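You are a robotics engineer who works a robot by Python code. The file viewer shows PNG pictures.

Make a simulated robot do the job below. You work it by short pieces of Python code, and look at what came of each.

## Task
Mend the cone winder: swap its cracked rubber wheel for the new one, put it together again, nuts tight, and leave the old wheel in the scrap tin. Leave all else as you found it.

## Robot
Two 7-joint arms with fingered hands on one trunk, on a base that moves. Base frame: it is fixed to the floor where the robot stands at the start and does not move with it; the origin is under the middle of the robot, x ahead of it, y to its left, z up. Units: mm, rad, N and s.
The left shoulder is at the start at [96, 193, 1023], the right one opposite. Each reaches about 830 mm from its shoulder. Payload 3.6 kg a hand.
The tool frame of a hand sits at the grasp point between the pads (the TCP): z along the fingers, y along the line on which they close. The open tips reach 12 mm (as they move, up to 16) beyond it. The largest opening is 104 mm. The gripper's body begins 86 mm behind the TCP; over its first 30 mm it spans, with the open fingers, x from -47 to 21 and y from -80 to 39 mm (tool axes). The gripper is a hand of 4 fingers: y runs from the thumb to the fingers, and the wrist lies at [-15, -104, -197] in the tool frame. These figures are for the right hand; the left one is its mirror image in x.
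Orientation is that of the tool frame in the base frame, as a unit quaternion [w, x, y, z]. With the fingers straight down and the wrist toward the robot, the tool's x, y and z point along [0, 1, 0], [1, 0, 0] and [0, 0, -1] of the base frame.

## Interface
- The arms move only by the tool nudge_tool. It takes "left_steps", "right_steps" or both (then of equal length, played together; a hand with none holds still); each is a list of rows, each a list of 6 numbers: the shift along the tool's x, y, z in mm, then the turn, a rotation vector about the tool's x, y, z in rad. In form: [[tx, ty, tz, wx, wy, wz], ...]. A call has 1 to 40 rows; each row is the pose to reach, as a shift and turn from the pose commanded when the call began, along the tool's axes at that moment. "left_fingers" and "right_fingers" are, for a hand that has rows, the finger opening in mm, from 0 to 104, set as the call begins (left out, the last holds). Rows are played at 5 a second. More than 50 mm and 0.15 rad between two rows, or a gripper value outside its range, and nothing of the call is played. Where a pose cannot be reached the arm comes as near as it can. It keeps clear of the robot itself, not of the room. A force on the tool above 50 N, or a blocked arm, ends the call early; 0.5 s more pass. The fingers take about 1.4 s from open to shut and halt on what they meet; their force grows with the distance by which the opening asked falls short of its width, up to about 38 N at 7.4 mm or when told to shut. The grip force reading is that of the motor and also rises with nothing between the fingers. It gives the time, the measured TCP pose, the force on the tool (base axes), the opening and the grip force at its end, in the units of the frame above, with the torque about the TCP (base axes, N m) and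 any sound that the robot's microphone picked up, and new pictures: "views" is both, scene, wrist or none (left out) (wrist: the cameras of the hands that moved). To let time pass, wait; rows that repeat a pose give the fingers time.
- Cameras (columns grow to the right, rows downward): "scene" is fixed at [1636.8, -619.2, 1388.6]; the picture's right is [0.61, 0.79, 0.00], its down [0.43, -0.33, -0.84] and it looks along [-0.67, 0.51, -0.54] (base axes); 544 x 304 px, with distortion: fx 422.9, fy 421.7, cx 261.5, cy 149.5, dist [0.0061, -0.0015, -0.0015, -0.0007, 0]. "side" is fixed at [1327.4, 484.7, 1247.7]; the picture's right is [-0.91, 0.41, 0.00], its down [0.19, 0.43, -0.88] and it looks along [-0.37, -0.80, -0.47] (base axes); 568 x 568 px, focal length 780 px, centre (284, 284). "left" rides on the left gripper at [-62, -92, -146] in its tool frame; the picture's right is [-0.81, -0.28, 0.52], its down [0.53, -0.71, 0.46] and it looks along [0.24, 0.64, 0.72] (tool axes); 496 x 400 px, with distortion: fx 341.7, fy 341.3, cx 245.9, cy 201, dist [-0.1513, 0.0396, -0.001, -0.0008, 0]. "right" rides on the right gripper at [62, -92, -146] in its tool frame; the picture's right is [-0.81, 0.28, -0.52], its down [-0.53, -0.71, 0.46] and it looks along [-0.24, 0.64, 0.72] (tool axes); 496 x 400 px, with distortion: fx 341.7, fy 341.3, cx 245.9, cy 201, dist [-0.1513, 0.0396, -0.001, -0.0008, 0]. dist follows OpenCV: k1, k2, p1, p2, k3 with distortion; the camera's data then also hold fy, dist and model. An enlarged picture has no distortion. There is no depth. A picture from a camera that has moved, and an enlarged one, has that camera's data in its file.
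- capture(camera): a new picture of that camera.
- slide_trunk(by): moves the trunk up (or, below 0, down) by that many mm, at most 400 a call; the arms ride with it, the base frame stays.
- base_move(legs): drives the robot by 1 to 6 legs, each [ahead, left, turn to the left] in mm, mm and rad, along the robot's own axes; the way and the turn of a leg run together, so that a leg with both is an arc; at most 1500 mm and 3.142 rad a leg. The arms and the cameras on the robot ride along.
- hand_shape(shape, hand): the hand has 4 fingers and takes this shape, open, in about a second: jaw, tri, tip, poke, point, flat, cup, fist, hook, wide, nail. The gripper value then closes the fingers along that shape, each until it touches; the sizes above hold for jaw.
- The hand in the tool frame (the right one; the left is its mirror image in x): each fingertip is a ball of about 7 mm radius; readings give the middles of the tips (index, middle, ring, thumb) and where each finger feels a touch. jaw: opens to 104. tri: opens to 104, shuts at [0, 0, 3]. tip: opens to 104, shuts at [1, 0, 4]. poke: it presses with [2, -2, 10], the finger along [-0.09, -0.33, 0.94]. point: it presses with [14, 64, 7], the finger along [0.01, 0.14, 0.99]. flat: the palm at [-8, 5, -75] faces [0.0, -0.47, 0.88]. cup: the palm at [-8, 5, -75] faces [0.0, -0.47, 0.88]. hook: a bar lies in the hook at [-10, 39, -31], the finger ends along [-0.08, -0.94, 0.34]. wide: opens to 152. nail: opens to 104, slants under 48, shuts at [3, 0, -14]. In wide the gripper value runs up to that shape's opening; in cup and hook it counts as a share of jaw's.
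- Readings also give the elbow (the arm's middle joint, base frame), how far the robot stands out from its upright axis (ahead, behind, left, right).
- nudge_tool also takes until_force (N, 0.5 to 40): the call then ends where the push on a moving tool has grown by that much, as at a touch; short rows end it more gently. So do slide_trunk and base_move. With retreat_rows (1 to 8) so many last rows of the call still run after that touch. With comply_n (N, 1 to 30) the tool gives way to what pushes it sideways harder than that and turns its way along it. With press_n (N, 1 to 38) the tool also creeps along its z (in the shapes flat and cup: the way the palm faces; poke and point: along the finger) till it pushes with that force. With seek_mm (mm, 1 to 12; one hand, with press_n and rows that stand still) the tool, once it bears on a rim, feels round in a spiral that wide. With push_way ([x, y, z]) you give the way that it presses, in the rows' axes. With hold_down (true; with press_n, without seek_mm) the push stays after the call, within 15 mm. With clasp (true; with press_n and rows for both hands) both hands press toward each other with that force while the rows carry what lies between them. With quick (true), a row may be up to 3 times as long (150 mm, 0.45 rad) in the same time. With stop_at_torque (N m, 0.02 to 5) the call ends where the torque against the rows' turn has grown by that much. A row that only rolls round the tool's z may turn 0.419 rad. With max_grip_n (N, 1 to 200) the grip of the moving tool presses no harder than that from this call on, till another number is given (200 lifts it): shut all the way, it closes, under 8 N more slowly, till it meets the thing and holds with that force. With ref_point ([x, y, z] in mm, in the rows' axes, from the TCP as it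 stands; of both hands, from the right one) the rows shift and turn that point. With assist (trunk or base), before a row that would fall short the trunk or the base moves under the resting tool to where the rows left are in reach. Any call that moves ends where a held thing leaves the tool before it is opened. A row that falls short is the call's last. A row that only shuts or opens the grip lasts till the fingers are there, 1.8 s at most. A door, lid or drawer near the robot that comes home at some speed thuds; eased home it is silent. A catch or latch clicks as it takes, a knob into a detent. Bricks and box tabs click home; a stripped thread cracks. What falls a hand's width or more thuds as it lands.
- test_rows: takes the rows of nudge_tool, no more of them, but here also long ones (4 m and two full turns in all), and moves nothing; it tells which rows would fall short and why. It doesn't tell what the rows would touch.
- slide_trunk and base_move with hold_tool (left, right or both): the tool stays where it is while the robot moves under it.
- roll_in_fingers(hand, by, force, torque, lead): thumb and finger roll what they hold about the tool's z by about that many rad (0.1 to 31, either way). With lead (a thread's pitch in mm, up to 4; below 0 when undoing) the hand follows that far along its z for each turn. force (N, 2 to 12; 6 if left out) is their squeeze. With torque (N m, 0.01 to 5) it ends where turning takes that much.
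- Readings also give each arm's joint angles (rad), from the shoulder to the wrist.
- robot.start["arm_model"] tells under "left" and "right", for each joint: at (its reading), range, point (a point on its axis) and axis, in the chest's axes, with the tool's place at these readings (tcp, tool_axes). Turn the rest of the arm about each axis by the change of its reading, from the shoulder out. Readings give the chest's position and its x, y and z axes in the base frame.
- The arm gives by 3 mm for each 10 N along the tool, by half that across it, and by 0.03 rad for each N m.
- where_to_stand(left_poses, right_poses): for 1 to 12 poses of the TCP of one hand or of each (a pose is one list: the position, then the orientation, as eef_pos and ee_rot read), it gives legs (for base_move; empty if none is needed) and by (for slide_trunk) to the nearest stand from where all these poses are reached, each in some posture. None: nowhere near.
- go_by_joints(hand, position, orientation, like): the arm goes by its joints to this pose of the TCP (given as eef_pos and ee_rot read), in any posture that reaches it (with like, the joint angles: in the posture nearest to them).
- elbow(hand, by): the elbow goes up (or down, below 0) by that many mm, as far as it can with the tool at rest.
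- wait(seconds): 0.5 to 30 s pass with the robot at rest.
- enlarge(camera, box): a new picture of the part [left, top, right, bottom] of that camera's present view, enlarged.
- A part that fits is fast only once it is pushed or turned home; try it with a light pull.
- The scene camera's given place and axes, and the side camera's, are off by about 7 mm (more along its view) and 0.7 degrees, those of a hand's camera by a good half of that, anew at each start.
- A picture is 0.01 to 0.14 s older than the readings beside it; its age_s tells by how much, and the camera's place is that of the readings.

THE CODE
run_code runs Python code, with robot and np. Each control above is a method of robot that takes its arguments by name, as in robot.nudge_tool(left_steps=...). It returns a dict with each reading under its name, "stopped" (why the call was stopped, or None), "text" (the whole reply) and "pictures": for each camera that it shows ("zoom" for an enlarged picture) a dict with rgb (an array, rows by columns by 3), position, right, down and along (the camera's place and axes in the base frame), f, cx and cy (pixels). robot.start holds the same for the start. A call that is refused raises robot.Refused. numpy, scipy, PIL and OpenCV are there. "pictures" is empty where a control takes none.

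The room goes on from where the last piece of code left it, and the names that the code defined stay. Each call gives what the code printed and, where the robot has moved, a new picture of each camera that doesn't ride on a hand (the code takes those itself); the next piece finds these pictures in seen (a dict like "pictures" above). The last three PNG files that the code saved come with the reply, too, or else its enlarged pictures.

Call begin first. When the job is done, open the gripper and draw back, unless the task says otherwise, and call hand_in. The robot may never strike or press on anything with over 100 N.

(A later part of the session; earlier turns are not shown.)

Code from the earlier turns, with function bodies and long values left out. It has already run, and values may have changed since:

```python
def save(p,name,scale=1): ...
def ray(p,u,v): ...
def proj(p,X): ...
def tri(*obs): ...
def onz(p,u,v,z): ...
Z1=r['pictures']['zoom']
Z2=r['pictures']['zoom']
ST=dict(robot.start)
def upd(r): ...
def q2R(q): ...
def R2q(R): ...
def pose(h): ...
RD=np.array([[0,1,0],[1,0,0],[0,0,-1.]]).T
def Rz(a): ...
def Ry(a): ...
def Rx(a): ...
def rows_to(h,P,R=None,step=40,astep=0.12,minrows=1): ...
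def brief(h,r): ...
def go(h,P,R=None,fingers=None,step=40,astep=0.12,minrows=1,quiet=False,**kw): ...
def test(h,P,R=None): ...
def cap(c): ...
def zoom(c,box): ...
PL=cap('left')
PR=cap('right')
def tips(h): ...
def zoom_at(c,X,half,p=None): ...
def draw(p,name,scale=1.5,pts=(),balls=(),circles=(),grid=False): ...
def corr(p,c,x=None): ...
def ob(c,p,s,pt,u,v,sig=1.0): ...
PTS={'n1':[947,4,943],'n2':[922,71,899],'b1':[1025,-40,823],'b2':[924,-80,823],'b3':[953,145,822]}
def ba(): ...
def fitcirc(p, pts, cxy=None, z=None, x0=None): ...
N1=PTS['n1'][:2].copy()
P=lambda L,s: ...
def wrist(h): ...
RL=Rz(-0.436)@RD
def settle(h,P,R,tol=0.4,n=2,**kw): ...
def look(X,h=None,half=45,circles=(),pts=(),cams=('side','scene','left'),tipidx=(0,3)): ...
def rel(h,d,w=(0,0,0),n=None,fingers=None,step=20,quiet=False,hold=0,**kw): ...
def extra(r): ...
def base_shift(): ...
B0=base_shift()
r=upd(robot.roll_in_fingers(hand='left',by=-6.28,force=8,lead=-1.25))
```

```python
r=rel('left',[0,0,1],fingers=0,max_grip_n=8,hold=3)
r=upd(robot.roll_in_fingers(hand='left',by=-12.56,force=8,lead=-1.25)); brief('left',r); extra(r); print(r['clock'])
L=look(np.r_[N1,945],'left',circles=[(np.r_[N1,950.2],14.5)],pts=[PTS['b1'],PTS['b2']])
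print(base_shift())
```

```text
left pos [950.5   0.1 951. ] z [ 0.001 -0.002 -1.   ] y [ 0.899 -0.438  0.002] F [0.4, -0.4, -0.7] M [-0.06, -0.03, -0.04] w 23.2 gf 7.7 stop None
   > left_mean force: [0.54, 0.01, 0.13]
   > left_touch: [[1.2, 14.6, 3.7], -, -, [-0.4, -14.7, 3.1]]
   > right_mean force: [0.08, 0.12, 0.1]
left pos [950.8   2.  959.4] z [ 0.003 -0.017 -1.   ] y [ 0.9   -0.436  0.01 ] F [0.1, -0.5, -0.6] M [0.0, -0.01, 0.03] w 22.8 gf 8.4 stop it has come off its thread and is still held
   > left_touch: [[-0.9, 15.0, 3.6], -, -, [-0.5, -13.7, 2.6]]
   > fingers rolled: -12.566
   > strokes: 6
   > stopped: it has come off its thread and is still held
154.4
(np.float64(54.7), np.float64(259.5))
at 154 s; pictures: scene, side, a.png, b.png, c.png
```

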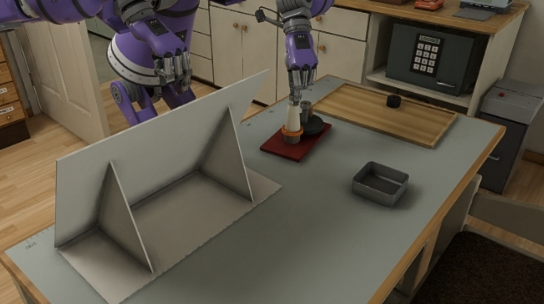

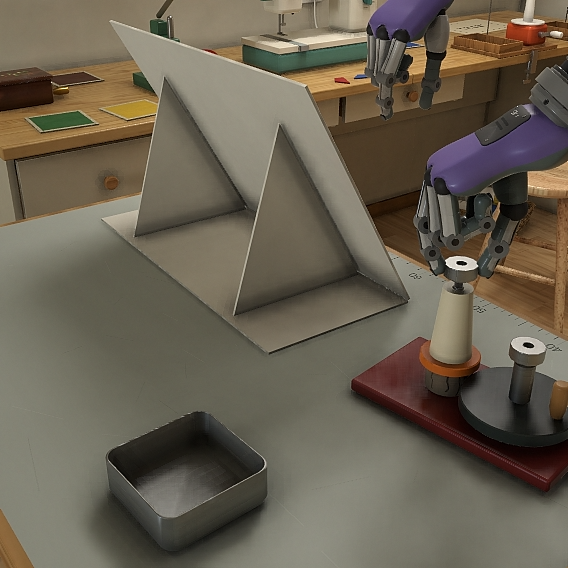

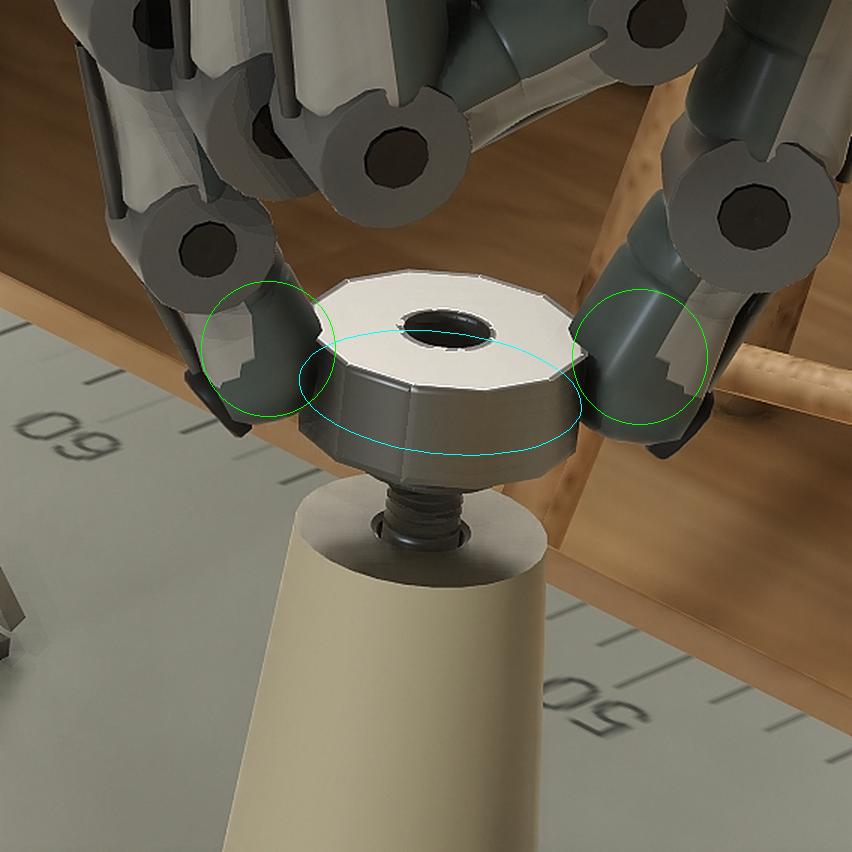

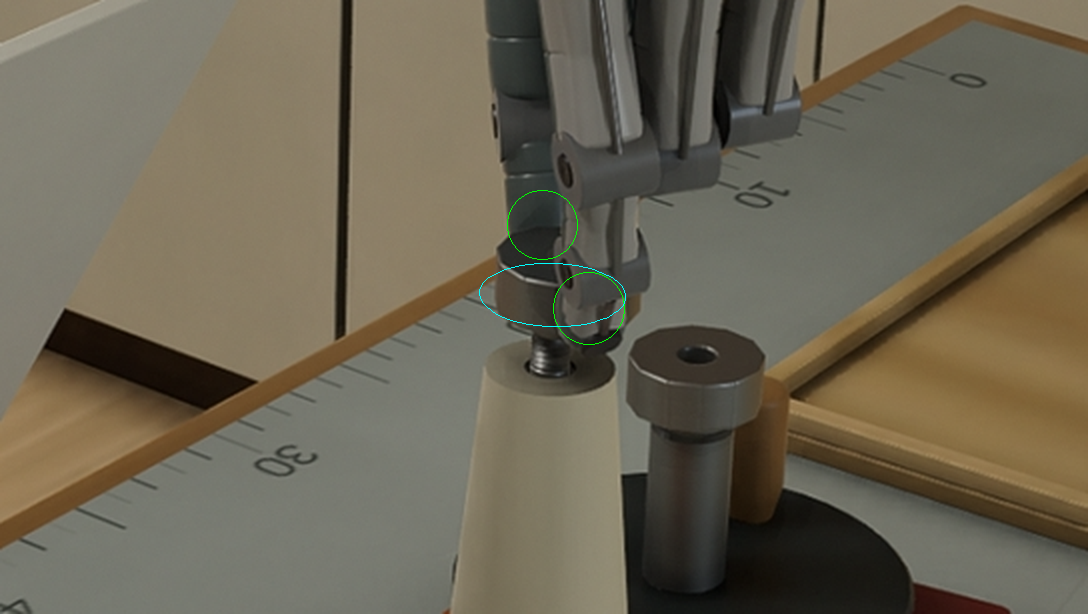

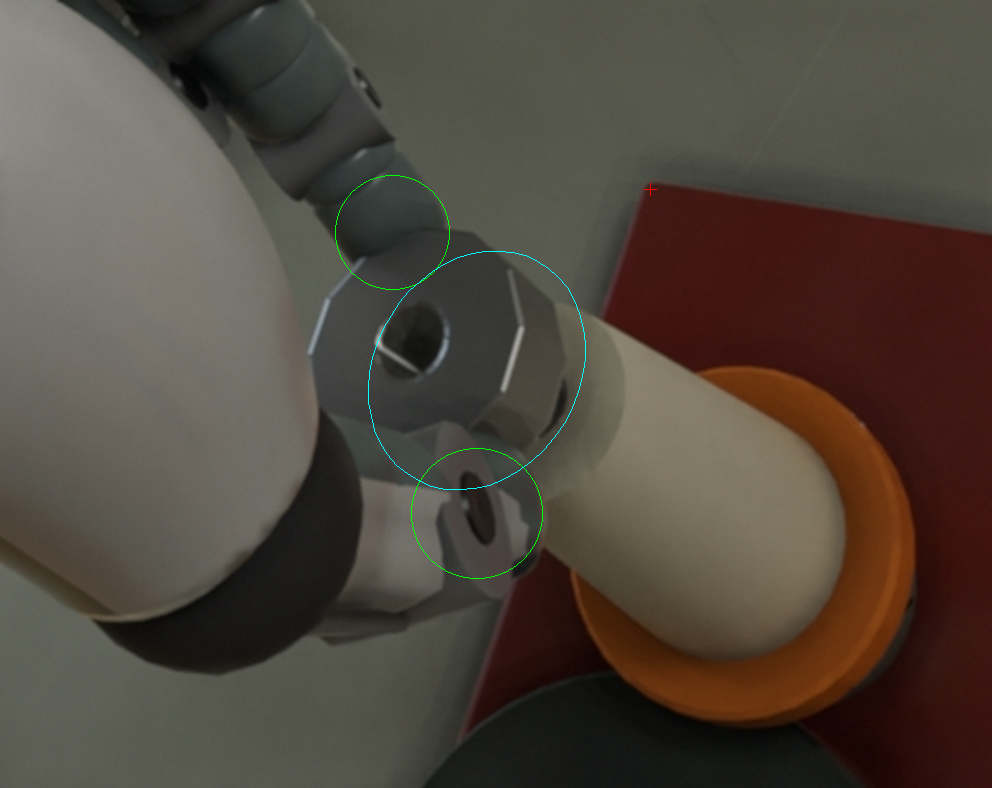

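```python
r=rel('left',[0,0,30],step=8)
L=look(np.r_[N1,960],'left',half=50,circles=[(np.r_[N1,934],13),(np.r_[N1,942],4)],pts=[PTS['b1'],PTS['b2']])
```

```text
left pos [950.3   1.5 989. ] z [ 0.003 -0.017 -1.   ] y [ 0.9   -0.436  0.01 ] F [-0.2, 0.2, -1.0] M [-0.04, -0.07, -0.03] w 22.9 gf 8.2 stop None
   > left_touch: [[-0.1, 15.4, 4.3], -, -, [0.2, -13.7, 3.5]]
at 156 s; pictures: scene, side, a.png, b.png, c.png
```

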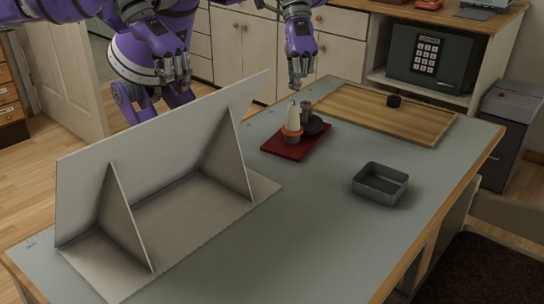

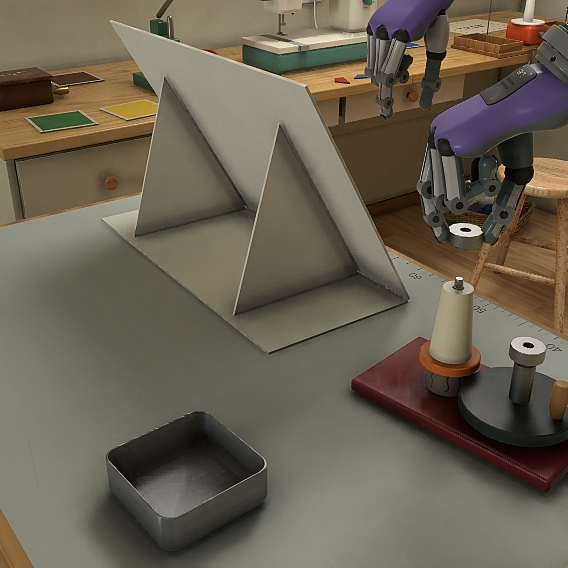

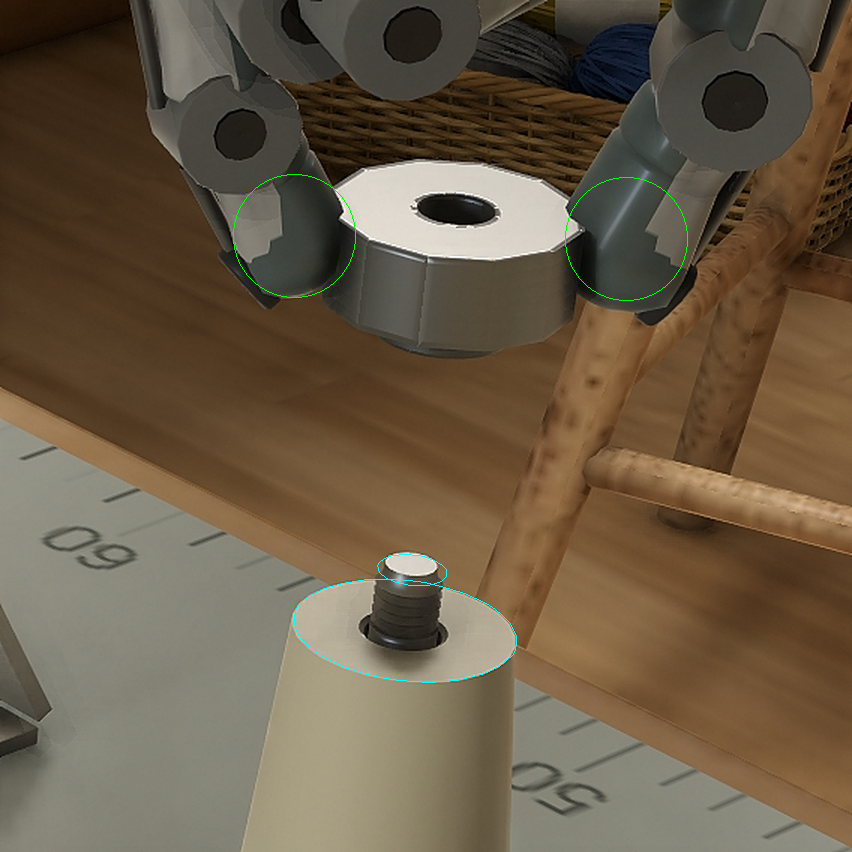

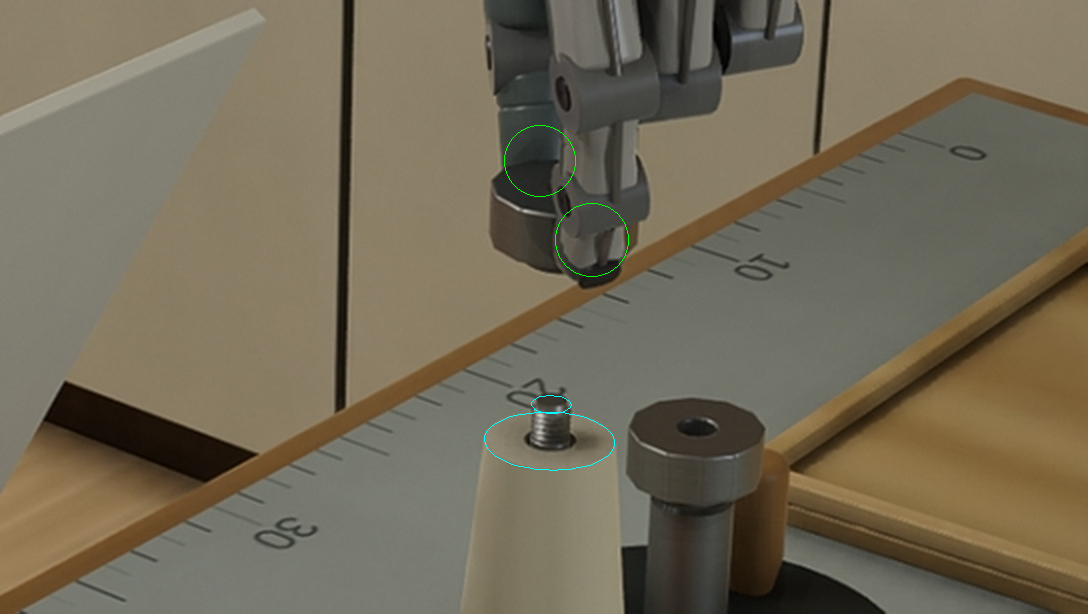

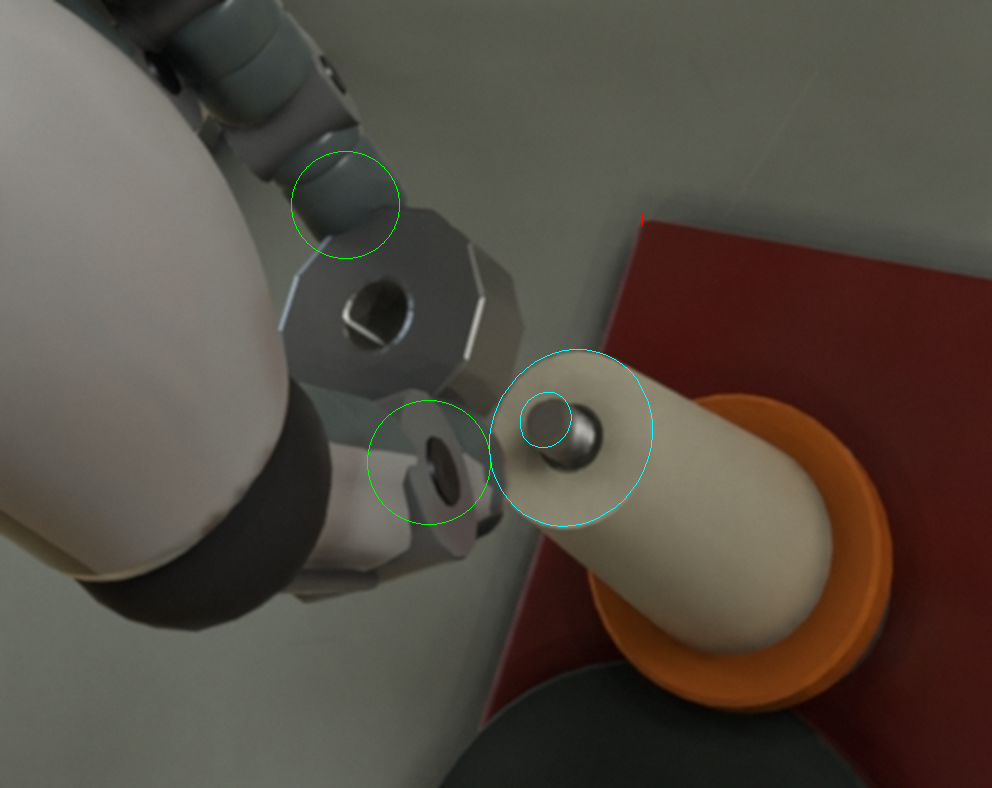

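```python
z2=corr(Z2,'scene'); pl=corr(PL,'left')
print('wheel',tri((pl,405/1.6,415/1.6),(z2,428/1.5,157/1.5)))
print('c near-right',tri((pl,699/1.6,510/1.6),(corr(Z1,'scene'),487/1.5,133/1.5)))
print('c far-right',tri((pl,481/1.6,219/1.6),(z2,610/1.5,392/1.5),(corr(PR,'right'),103/1.6,74/1.6)))
RT=Rz(0.0)@RD
test('left',[900,290,900],RT); test('left',[900,290,835],RT)
r=go('left',[920,150,990],Rz(-0.2)@RD,step=25,astep=0.06)
r=go('left',[900,290,890],RT,step=25,astep=0.06); extra(r)
p=corr(cap('left'),'left'); draw(p,'a.png',2,circles=[([900,290,823],15)])
draw(corr(zoom('scene',[300,60,460,150]),'scene'),'b.png',2,circles=[([900,290,823],15)],balls=[(t,7) for t in tips('left')[[0,3]]]);
```

```text
wheel (array([973.9, 373.4, 852.4]), [0.3, 0.3])
c near-right (array([835.2, 170.9, 837.4]), [4.3, 4.3])
c far-right (array([1179.2,  263.3,  828. ]), [1.2, 0.4, 1.4])
every row is in reach
left fingertips at the last pose, as now bent (base frame): [[919.0, 289.0, 896.0], [898.0, 297.0, 959.0], [896.0, 314.0, 966.0], [881.0, 289.0, 897.0]]
every row is in reach
left fingertips at the last pose, as now bent (base frame): [[919.0, 289.0, 831.0], [898.0, 297.0, 894.0], [896.0, 314.0, 901.0], [881.0, 289.0, 832.0]]
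left pos [921.  149.  990.4] z [ 0.  0. -1.] y [ 0.98  -0.198  0.   ] F [0.5, -0.3, -0.6] M [-0.02, 0.01, -0.02] w 22.9 gf 7.7 stop None
left pos [897.4 290.6 889.7] z [-0.003 -0.003 -1.   ] y [ 1.    -0.003 -0.003] F [0.4, 0.3, -0.7] M [-0.01, 0.0, -0.01] w 22.9 gf 8.4 stop None
   > left_touch: [[0.3, 15.1, 4.6], -, -, [-0.7, -14.6, 2.5]]
at 160 s; pictures: scene, side, a.png, b.png
```

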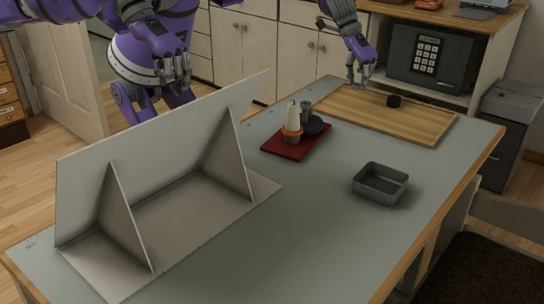

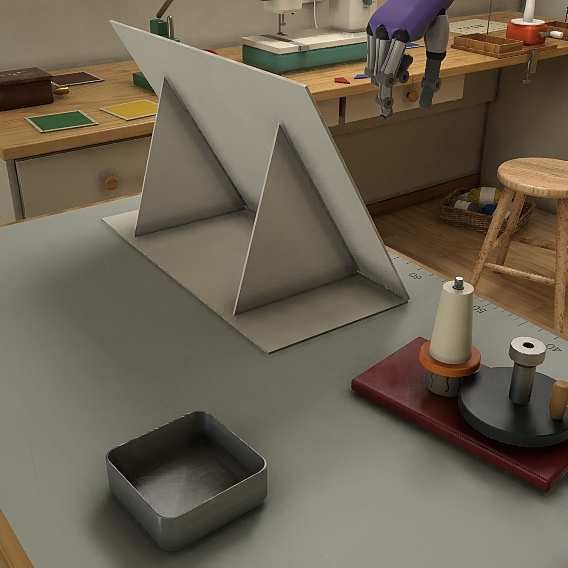

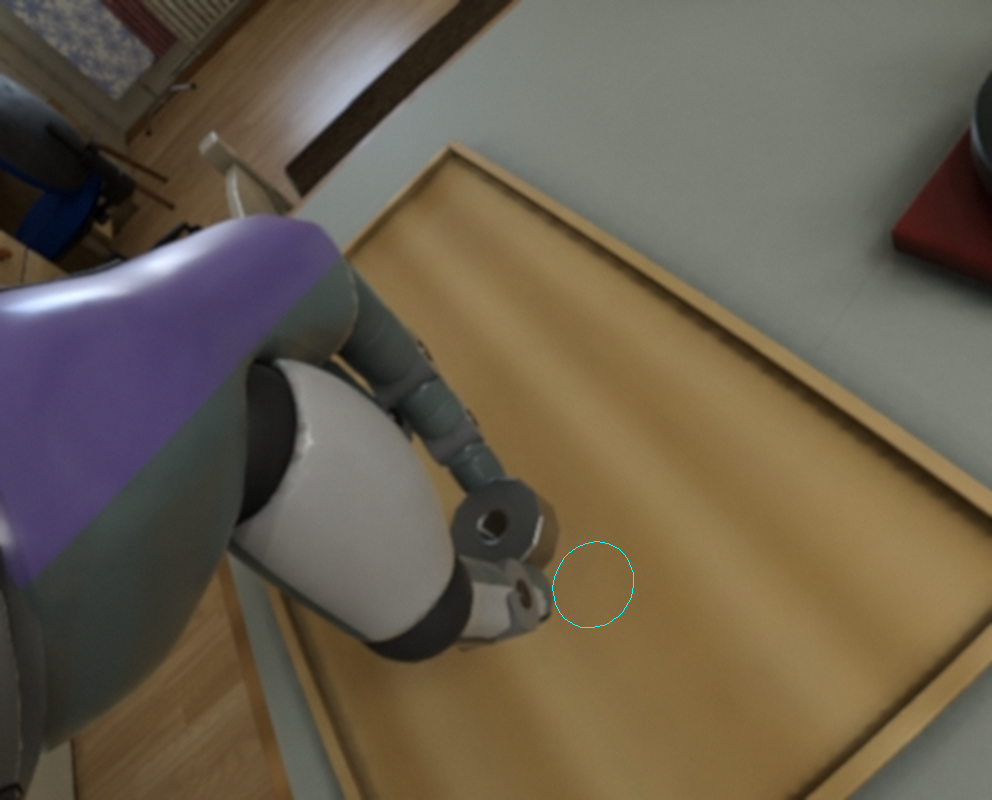

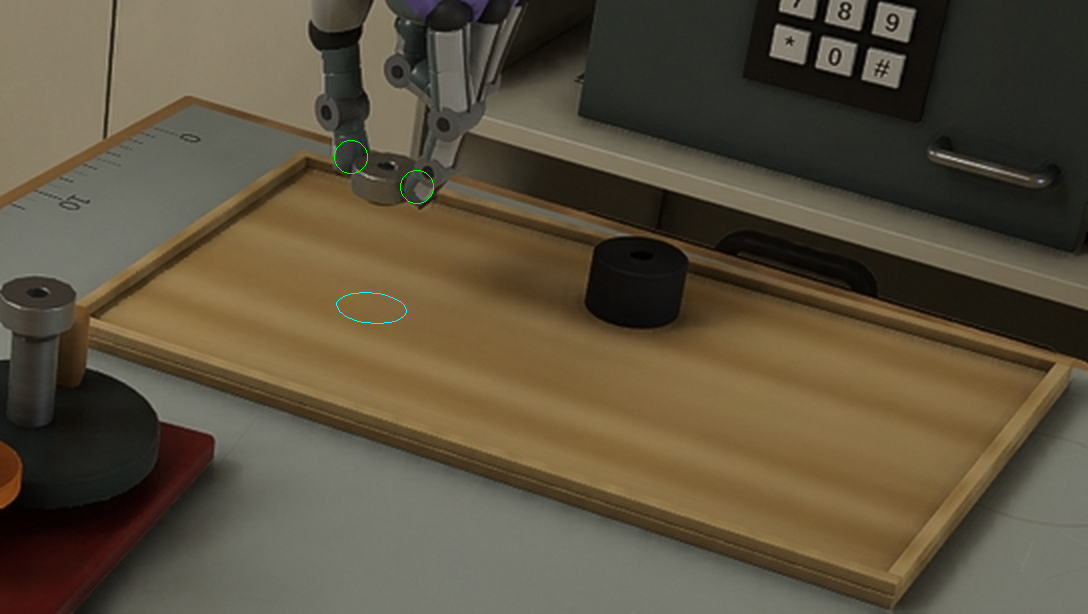

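```python
r=go('left',[885,270,852],RT,step=15)
r=rel('left',[0,0,-18],n=12,until_force=2.0)
NUTP=pose('left')[0].copy()
draw(corr(zoom('scene',[320,70,400,115]),'scene'),'a.png',2);
```

```text
left pos [886.9 270.2 853.1] z [ 0.001  0.004 -1.   ] y [ 1.    -0.     0.001] F [-0.6, -0.6, -0.4] M [-0.02, -0.02, -0.04] w 23.1 gf 7.4 stop None
left pos [885.9 269.4 840.5] z [ 0.001  0.004 -1.   ] y [ 1.    -0.001  0.001] F [0.3, 1.3, 0.5] M [-0.01, 0.0, -0.01] w 23.3 gf 7.8 stop stopped in row 10 (left hand): the force on the tool changed by as much as was asked; the commanded pose now lies on the row's line, as far along as the tool got
   > left_touch: [[0.0, 14.7, 4.0], -, -, [-1.0, -13.7, 2.3]]
   > stopped in row 10 (left hand): the force on the tool changed by as much as was asked; the commanded pose now lies on the row's line, as far along as the tool got
at 163 s; pictures: scene, side, a.png
```

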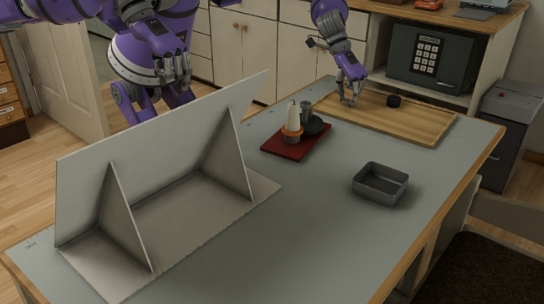

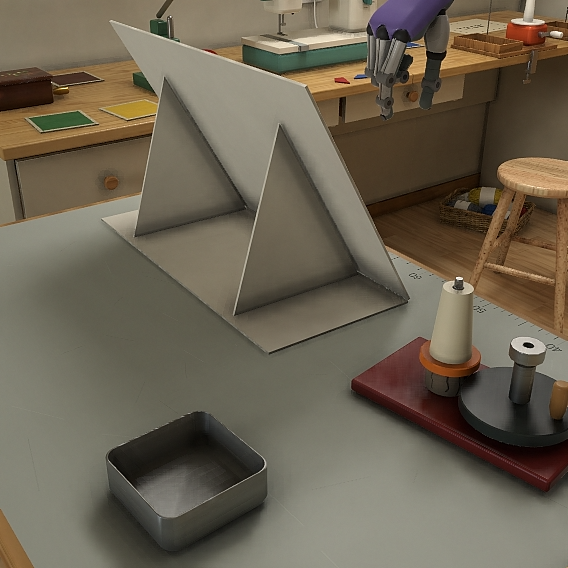

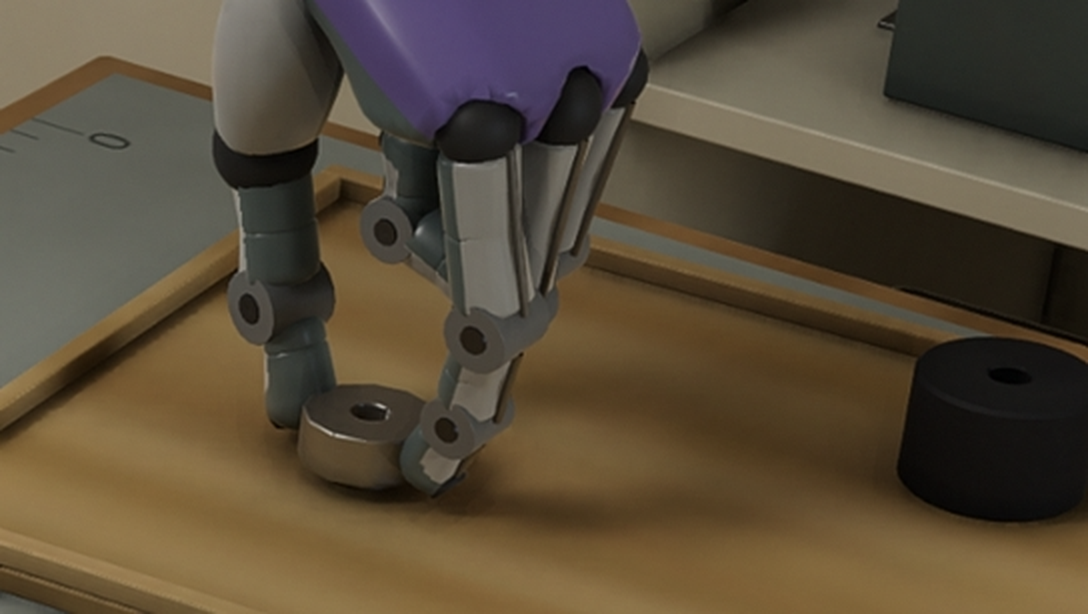

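```python
r=rel('left',[0,0,0],fingers=44,hold=2)
PN=corr(zoom_at('left',NUTP-[0,0,5],60),'left'); draw(PN,'a.png',1.5)
r=rel('left',[0,0,50],step=15)
draw(corr(zoom('scene',[320,70,400,115]),'scene'),'b.png',2)
r=go('left',[900,200,990],Rz(-0.2)@RD)
r=go('left',[949.7,0.2,975],RL,fingers=48)
```

```text
left pos [886.  269.5 840.3] z [ 0.001  0.004 -1.   ] y [ 1.    -0.001  0.001] F [-0.2, 0.5, -0.2] M [0.02, -0.02, 0.01] w 43.5 gf 0.0 stop None
   > left_mean force: [-0.19, -0.09, 0.03]
   > right_mean force: [-0.12, 0.13, -0.04]
left pos [885.1 270.1 890.7] z [ 0.004  0.004 -1.   ] y [ 1.    -0.001  0.004] F [0.1, -0.1, -0.3] M [-0.02, -0.01, -0.03] w 43.5 gf 0.1 stop None
left pos [900.8 200.2 990.4] z [ 0.003 -0.    -1.   ] y [ 0.982 -0.191  0.003] F [-0.7, 0.7, 0.6] M [0.02, -0.02, 0.01] w 43.5 gf 0.2 stop None
left pos [948.5  -0.9 974.5] z [-0.004 -0.    -1.   ] y [ 0.907 -0.421 -0.004] F [0.1, -0.2, -0.1] M [-0.05, 0.01, -0.01] w 46.9 gf 0.0 stop None
at 169 s; pictures: scene, side, a.png, b.png
```

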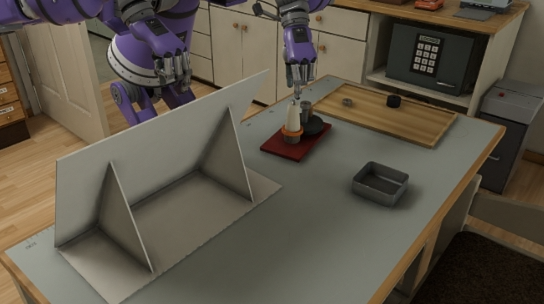

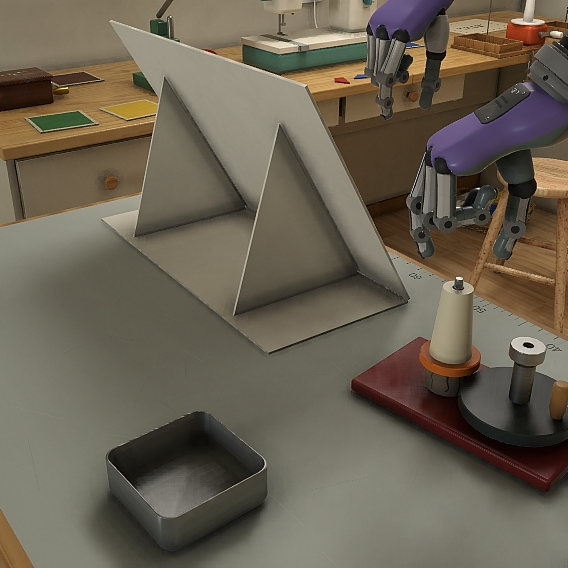

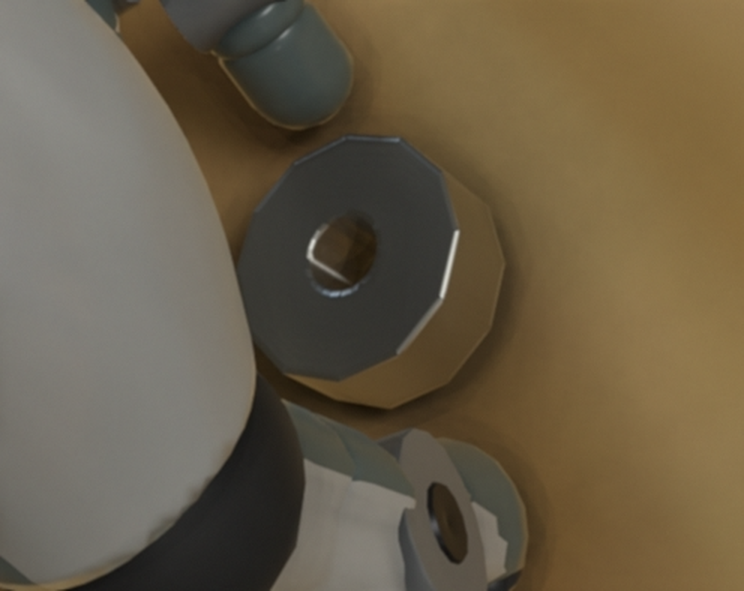

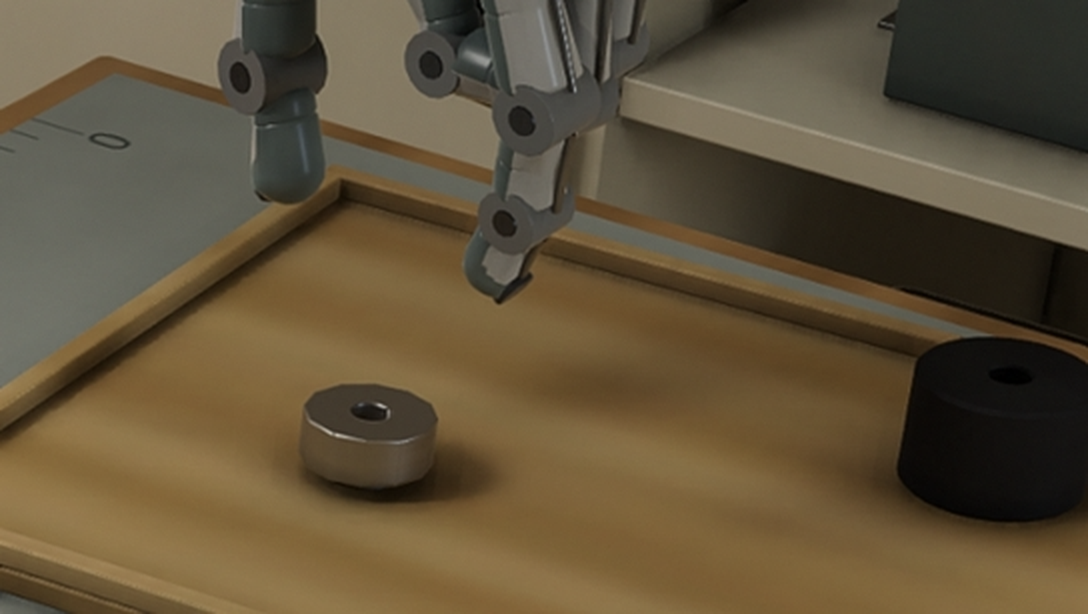

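```python
r=rel('left',[0.5,0.5,-48],step=8,until_force=3)
L=look(np.r_[N1,930],'left',circles=[(np.r_[N1,934],13)])
```

```text
left pos [950.5   0.  927.1] z [-0.003 -0.002 -1.   ] y [ 0.905 -0.425 -0.002] F [0.8, 0.4, 0.3] M [0.03, 0.0, -0.03] w 46.9 gf 0.0 stop None
at 171 s; pictures: scene, side, a.png, b.png, c.png
```

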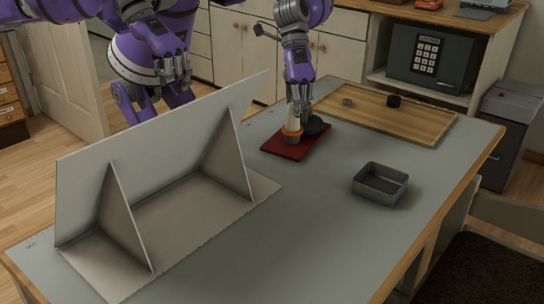

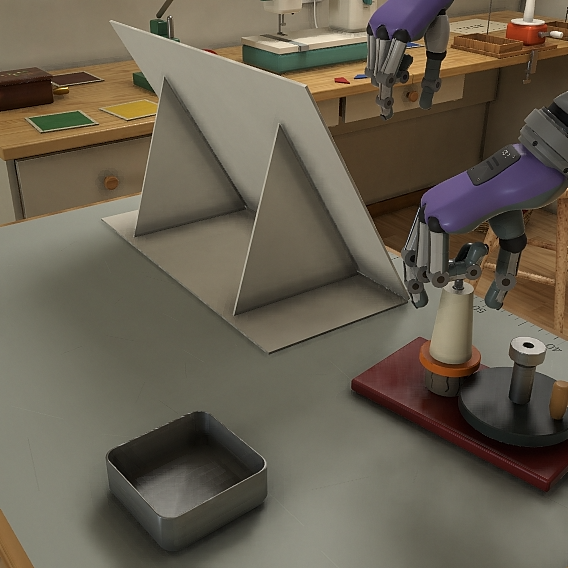

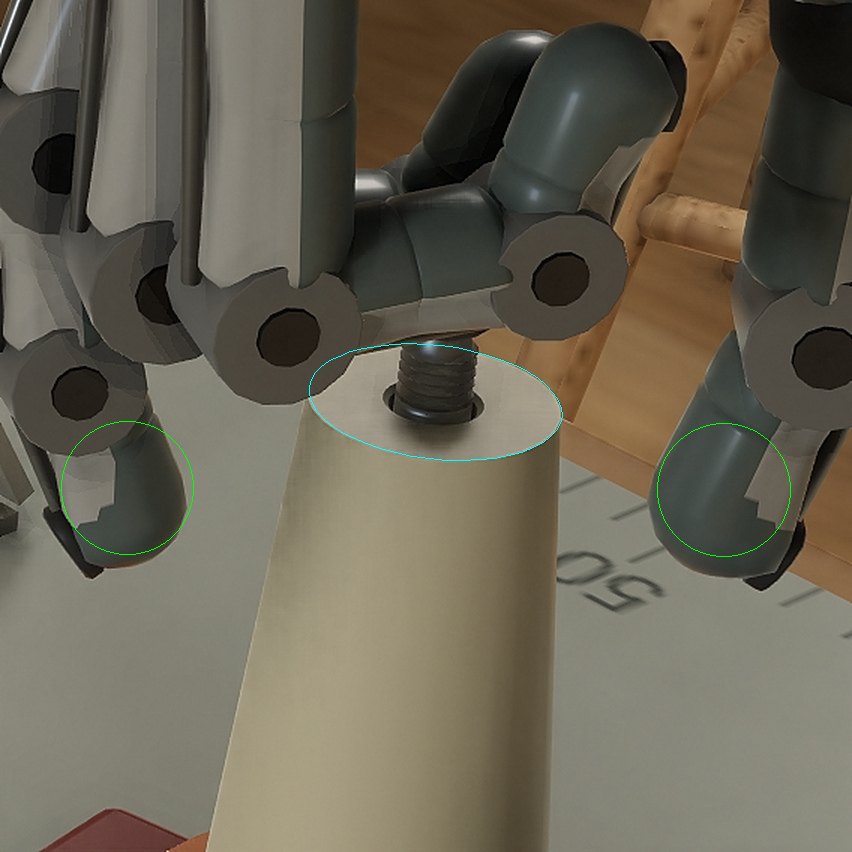

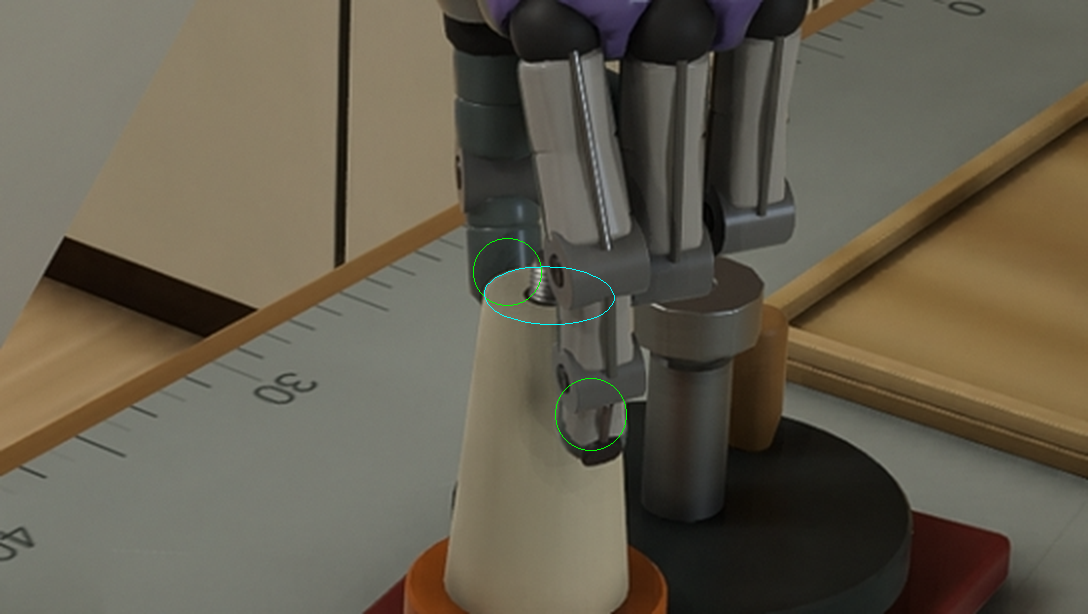

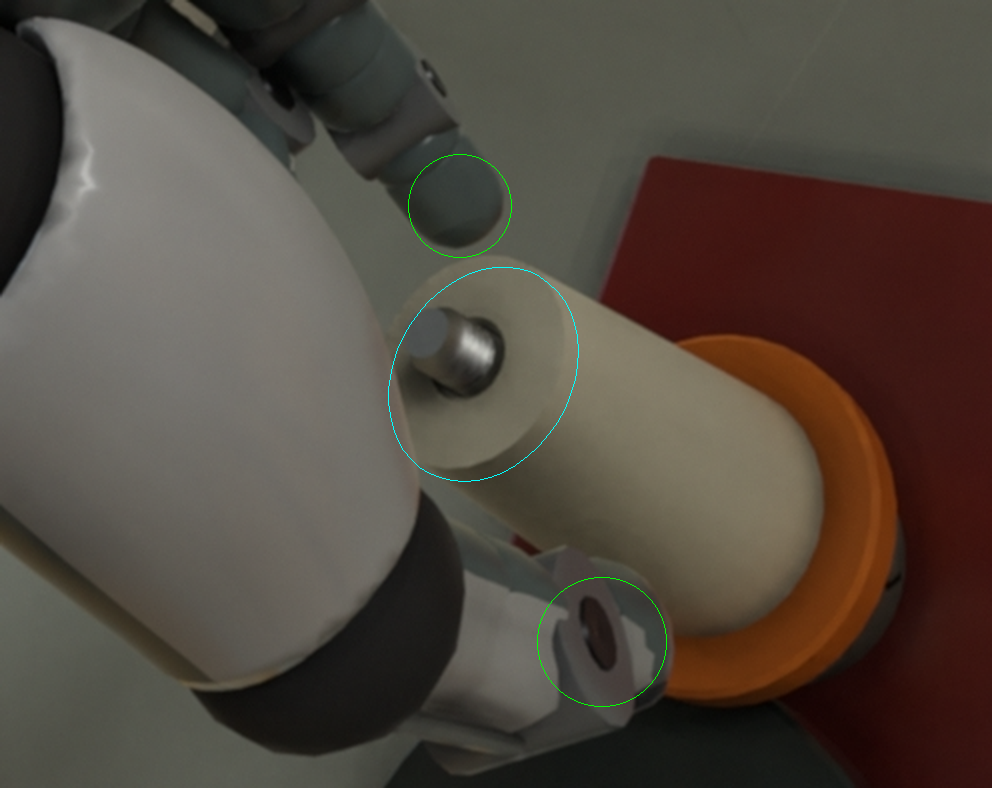

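```python
r=rel('left',[0,0,0],fingers=0,max_grip_n=10,hold=3)
CONEG=pose('left')[0].copy()
r=rel('left',[0,0,20],step=5,until_force=6)
if not r['stopped']: r=rel('left',[0,0,75],step=8,until_force=6)
L=look(np.r_[N1,950],'left',half=85,circles=[(np.r_[N1,942.5],3)])
```

```text
left pos [950.4  -0.1 927.1] z [-0.003 -0.002 -1.   ] y [ 0.905 -0.425 -0.002] F [-0.8, -1.4, -0.2] M [0.01, -0.01, -0.03] w 19.7 gf 9.9 stop None
   > left_mean force: [0.04, -0.08, 0.15]
   > left_touch: [[-1.1, 14.5, 4.8], -, -, [0.5, -13.5, 3.9]]
   > right_mean force: [0.21, 0.0, 0.22]
left pos [950.2  -0.3 945.6] z [-0.003 -0.002 -1.   ] y [ 0.905 -0.425 -0.002] F [-0.8, 0.7, 0.5] M [0.0, -0.01, -0.05] w 19.4 gf 10.5 stop None
   > left_touch: [[-1.0, 13.2, 4.8], -, -, [1.5, -13.7, 3.7]]
left pos [ 950.7    0.8 1022.2] z [-0.003 -0.002 -1.   ] y [ 0.905 -0.425 -0.002] F [-0.1, 0.4, -0.6] M [0.02, 0.02, 0.02] w 20.6 gf 10.0 stop None
   > left_touch: [[-0.3, 14.4, 4.1], -, -, [0.7, -13.9, 3.5]]
at 178 s; pictures: scene, side, a.png, b.png, c.png
```

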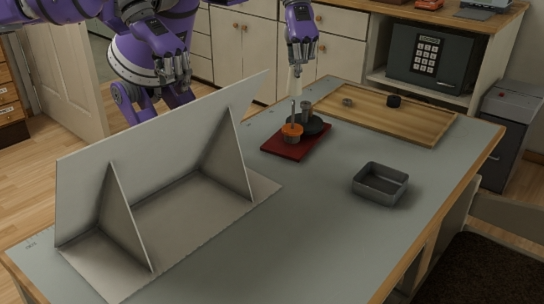

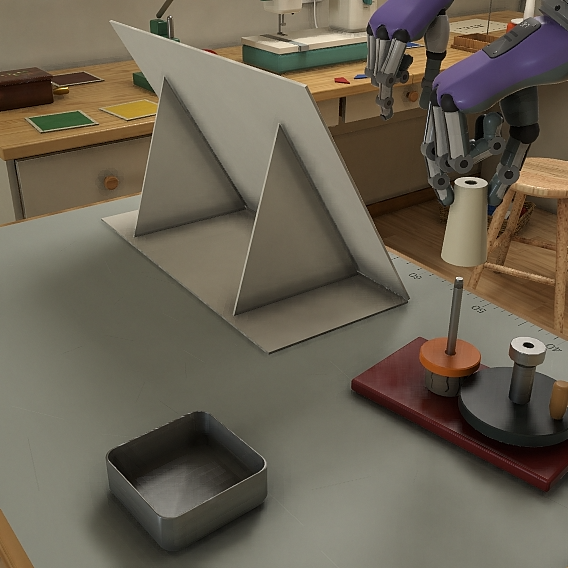

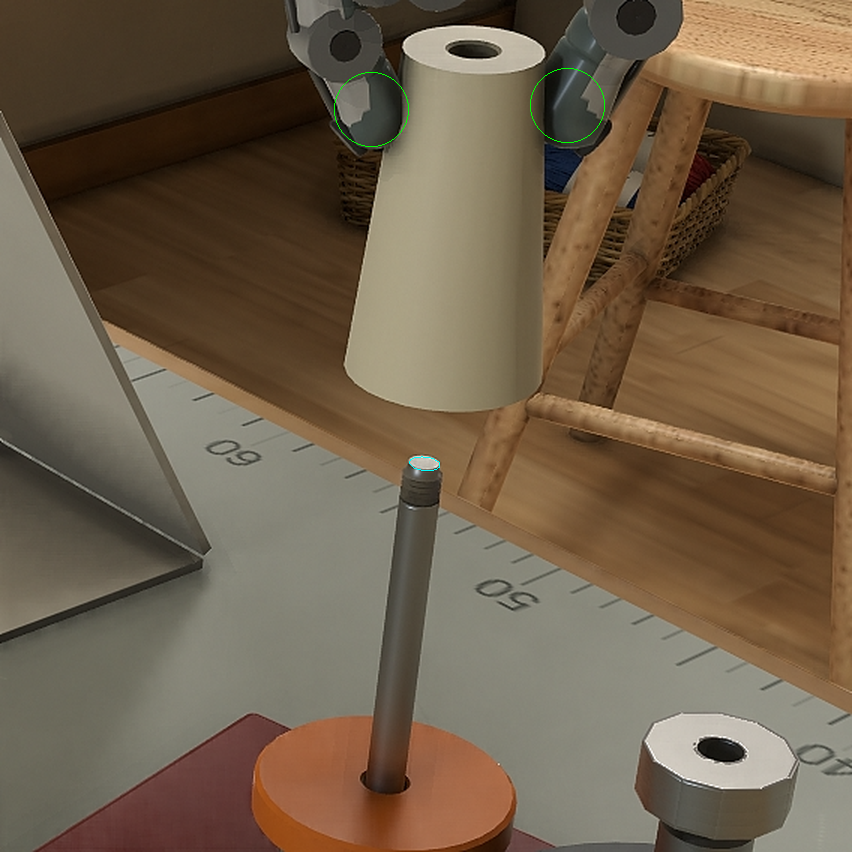

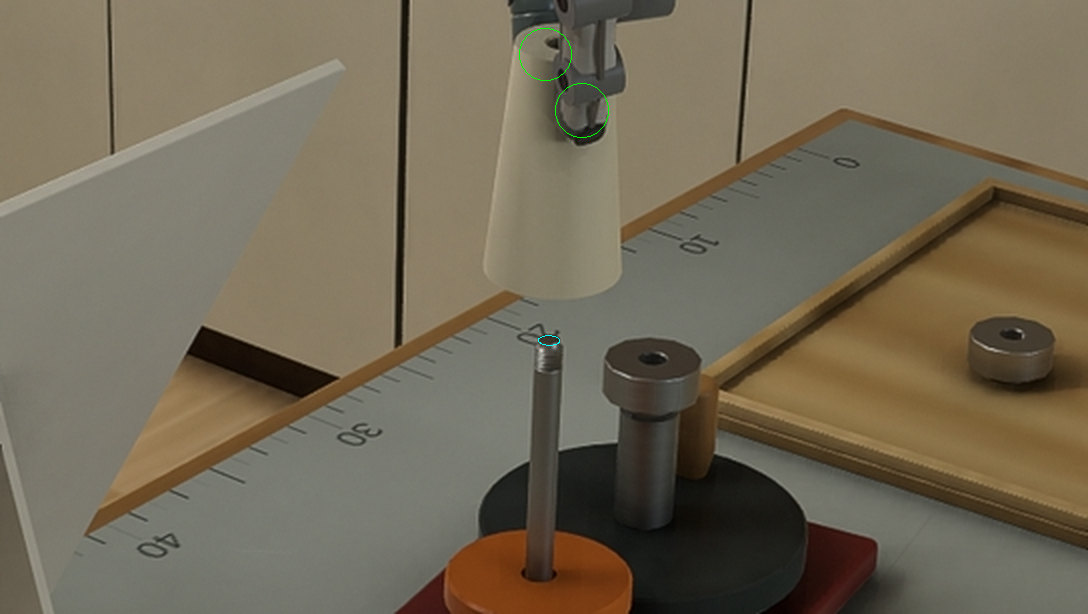

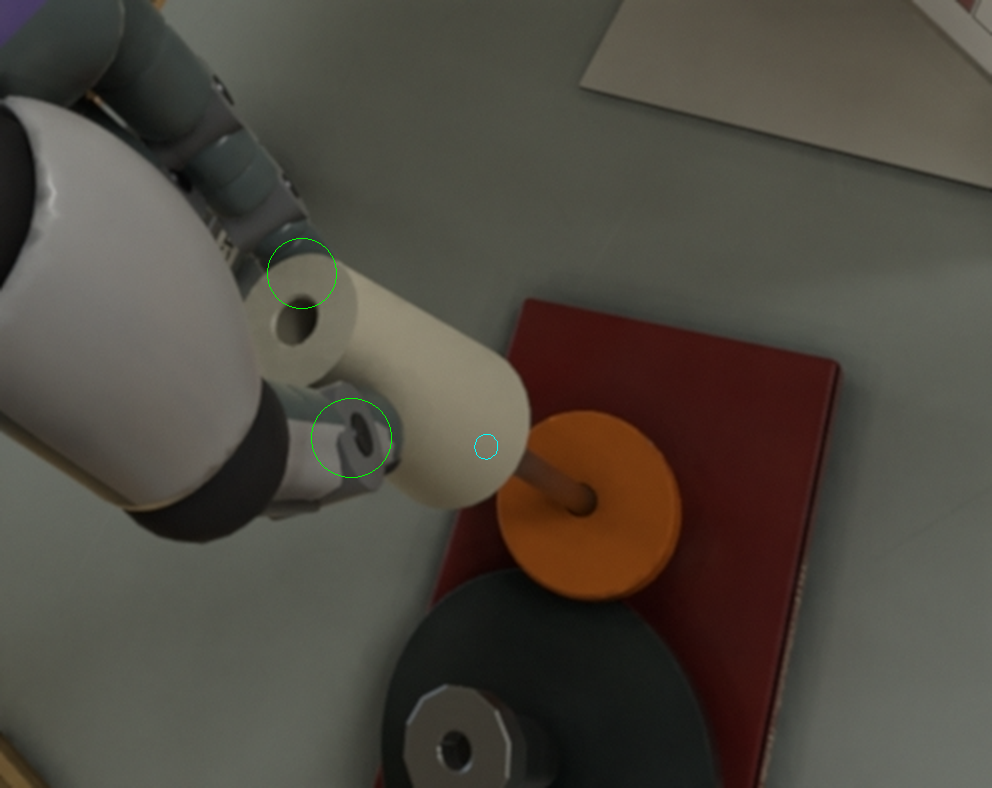

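```python
r=go('left',[1005,275,1015],RT,step=25,astep=0.06)
r=go('left',[1005,275,897],RT,step=20)
r=rel('left',[0,0,-20],n=14,until_force=2.0)
CONEP=pose('left')[0].copy()
draw(corr(zoom('scene',[330,60,430,130]),'scene'),'a.png',2);
```

```text
left pos [1004.6  272.8 1015.2] z [ 0.003  0.003 -1.   ] y [ 1.    -0.003  0.003] F [-0.2, -0.7, -0.3] M [-0.01, 0.02, -0.02] w 20.6 gf 10.0 stop None
left pos [1006.5  276.5  895.8] z [-0.003 -0.003 -1.   ] y [ 1.    -0.    -0.003] F [-1.0, -0.3, -0.1] M [0.01, -0.01, 0.02] w 21.0 gf 10.5 stop None
left pos [1005.3  276.2  884.5] z [-0.003 -0.003 -1.   ] y [ 1.    -0.    -0.003] F [0.1, 0.1, 1.5] M [0.01, -0.03, 0.0] w 21.1 gf 9.9 stop stopped in row 11 (left hand): the force on the tool changed by as much as was asked; the commanded pose now lies on the row's line, as far along as the tool got
   > left_touch: [[0.0, 12.5, 4.2], -, -, [1.5, -14.2, 2.9]]
   > stopped in row 11 (left hand): the force on the tool changed by as much as was asked; the commanded pose now lies on the row's line, as far along as the tool got
at 185 s; pictures: scene, side, a.png
```

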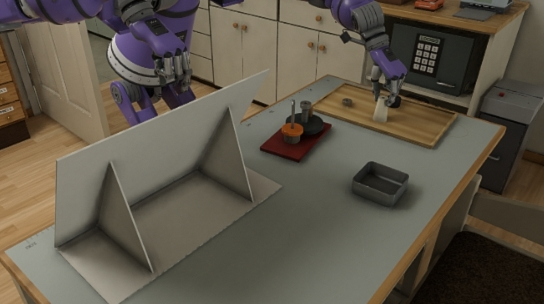

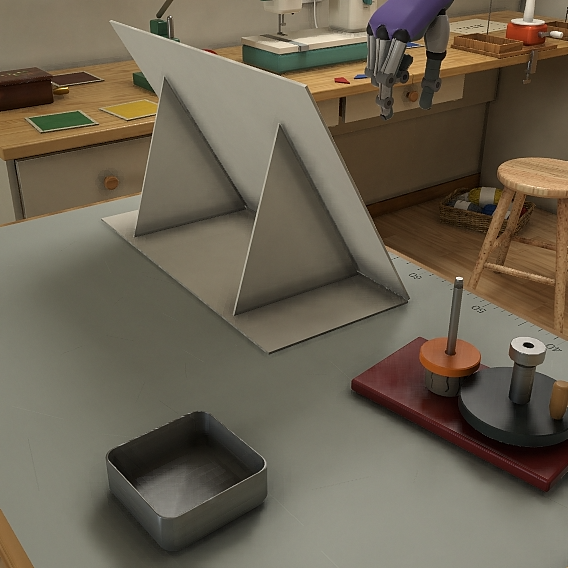

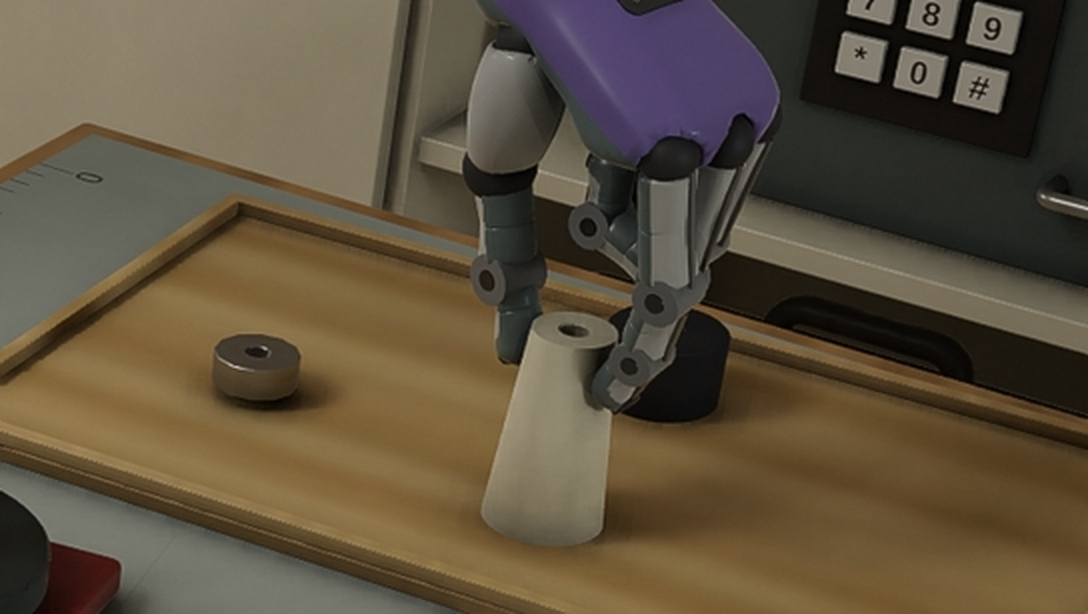

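```python
c=CONEP[:2]
draw(corr(zoom('scene',[345,75,425,130]),'scene'),'a.png',2,circles=[(np.r_[c,825],19),(np.r_[c,892],13),([973.9,373.4,852],20),([973.9,373.4,825],20)])
draw(corr(zoom_at('left',np.r_[c,860],80),'left'),'b.png',1.6,circles=[(np.r_[c,825],19),(np.r_[c,892],13)]);
```

```text
at 185 s; pictures: a.png, b.png
```

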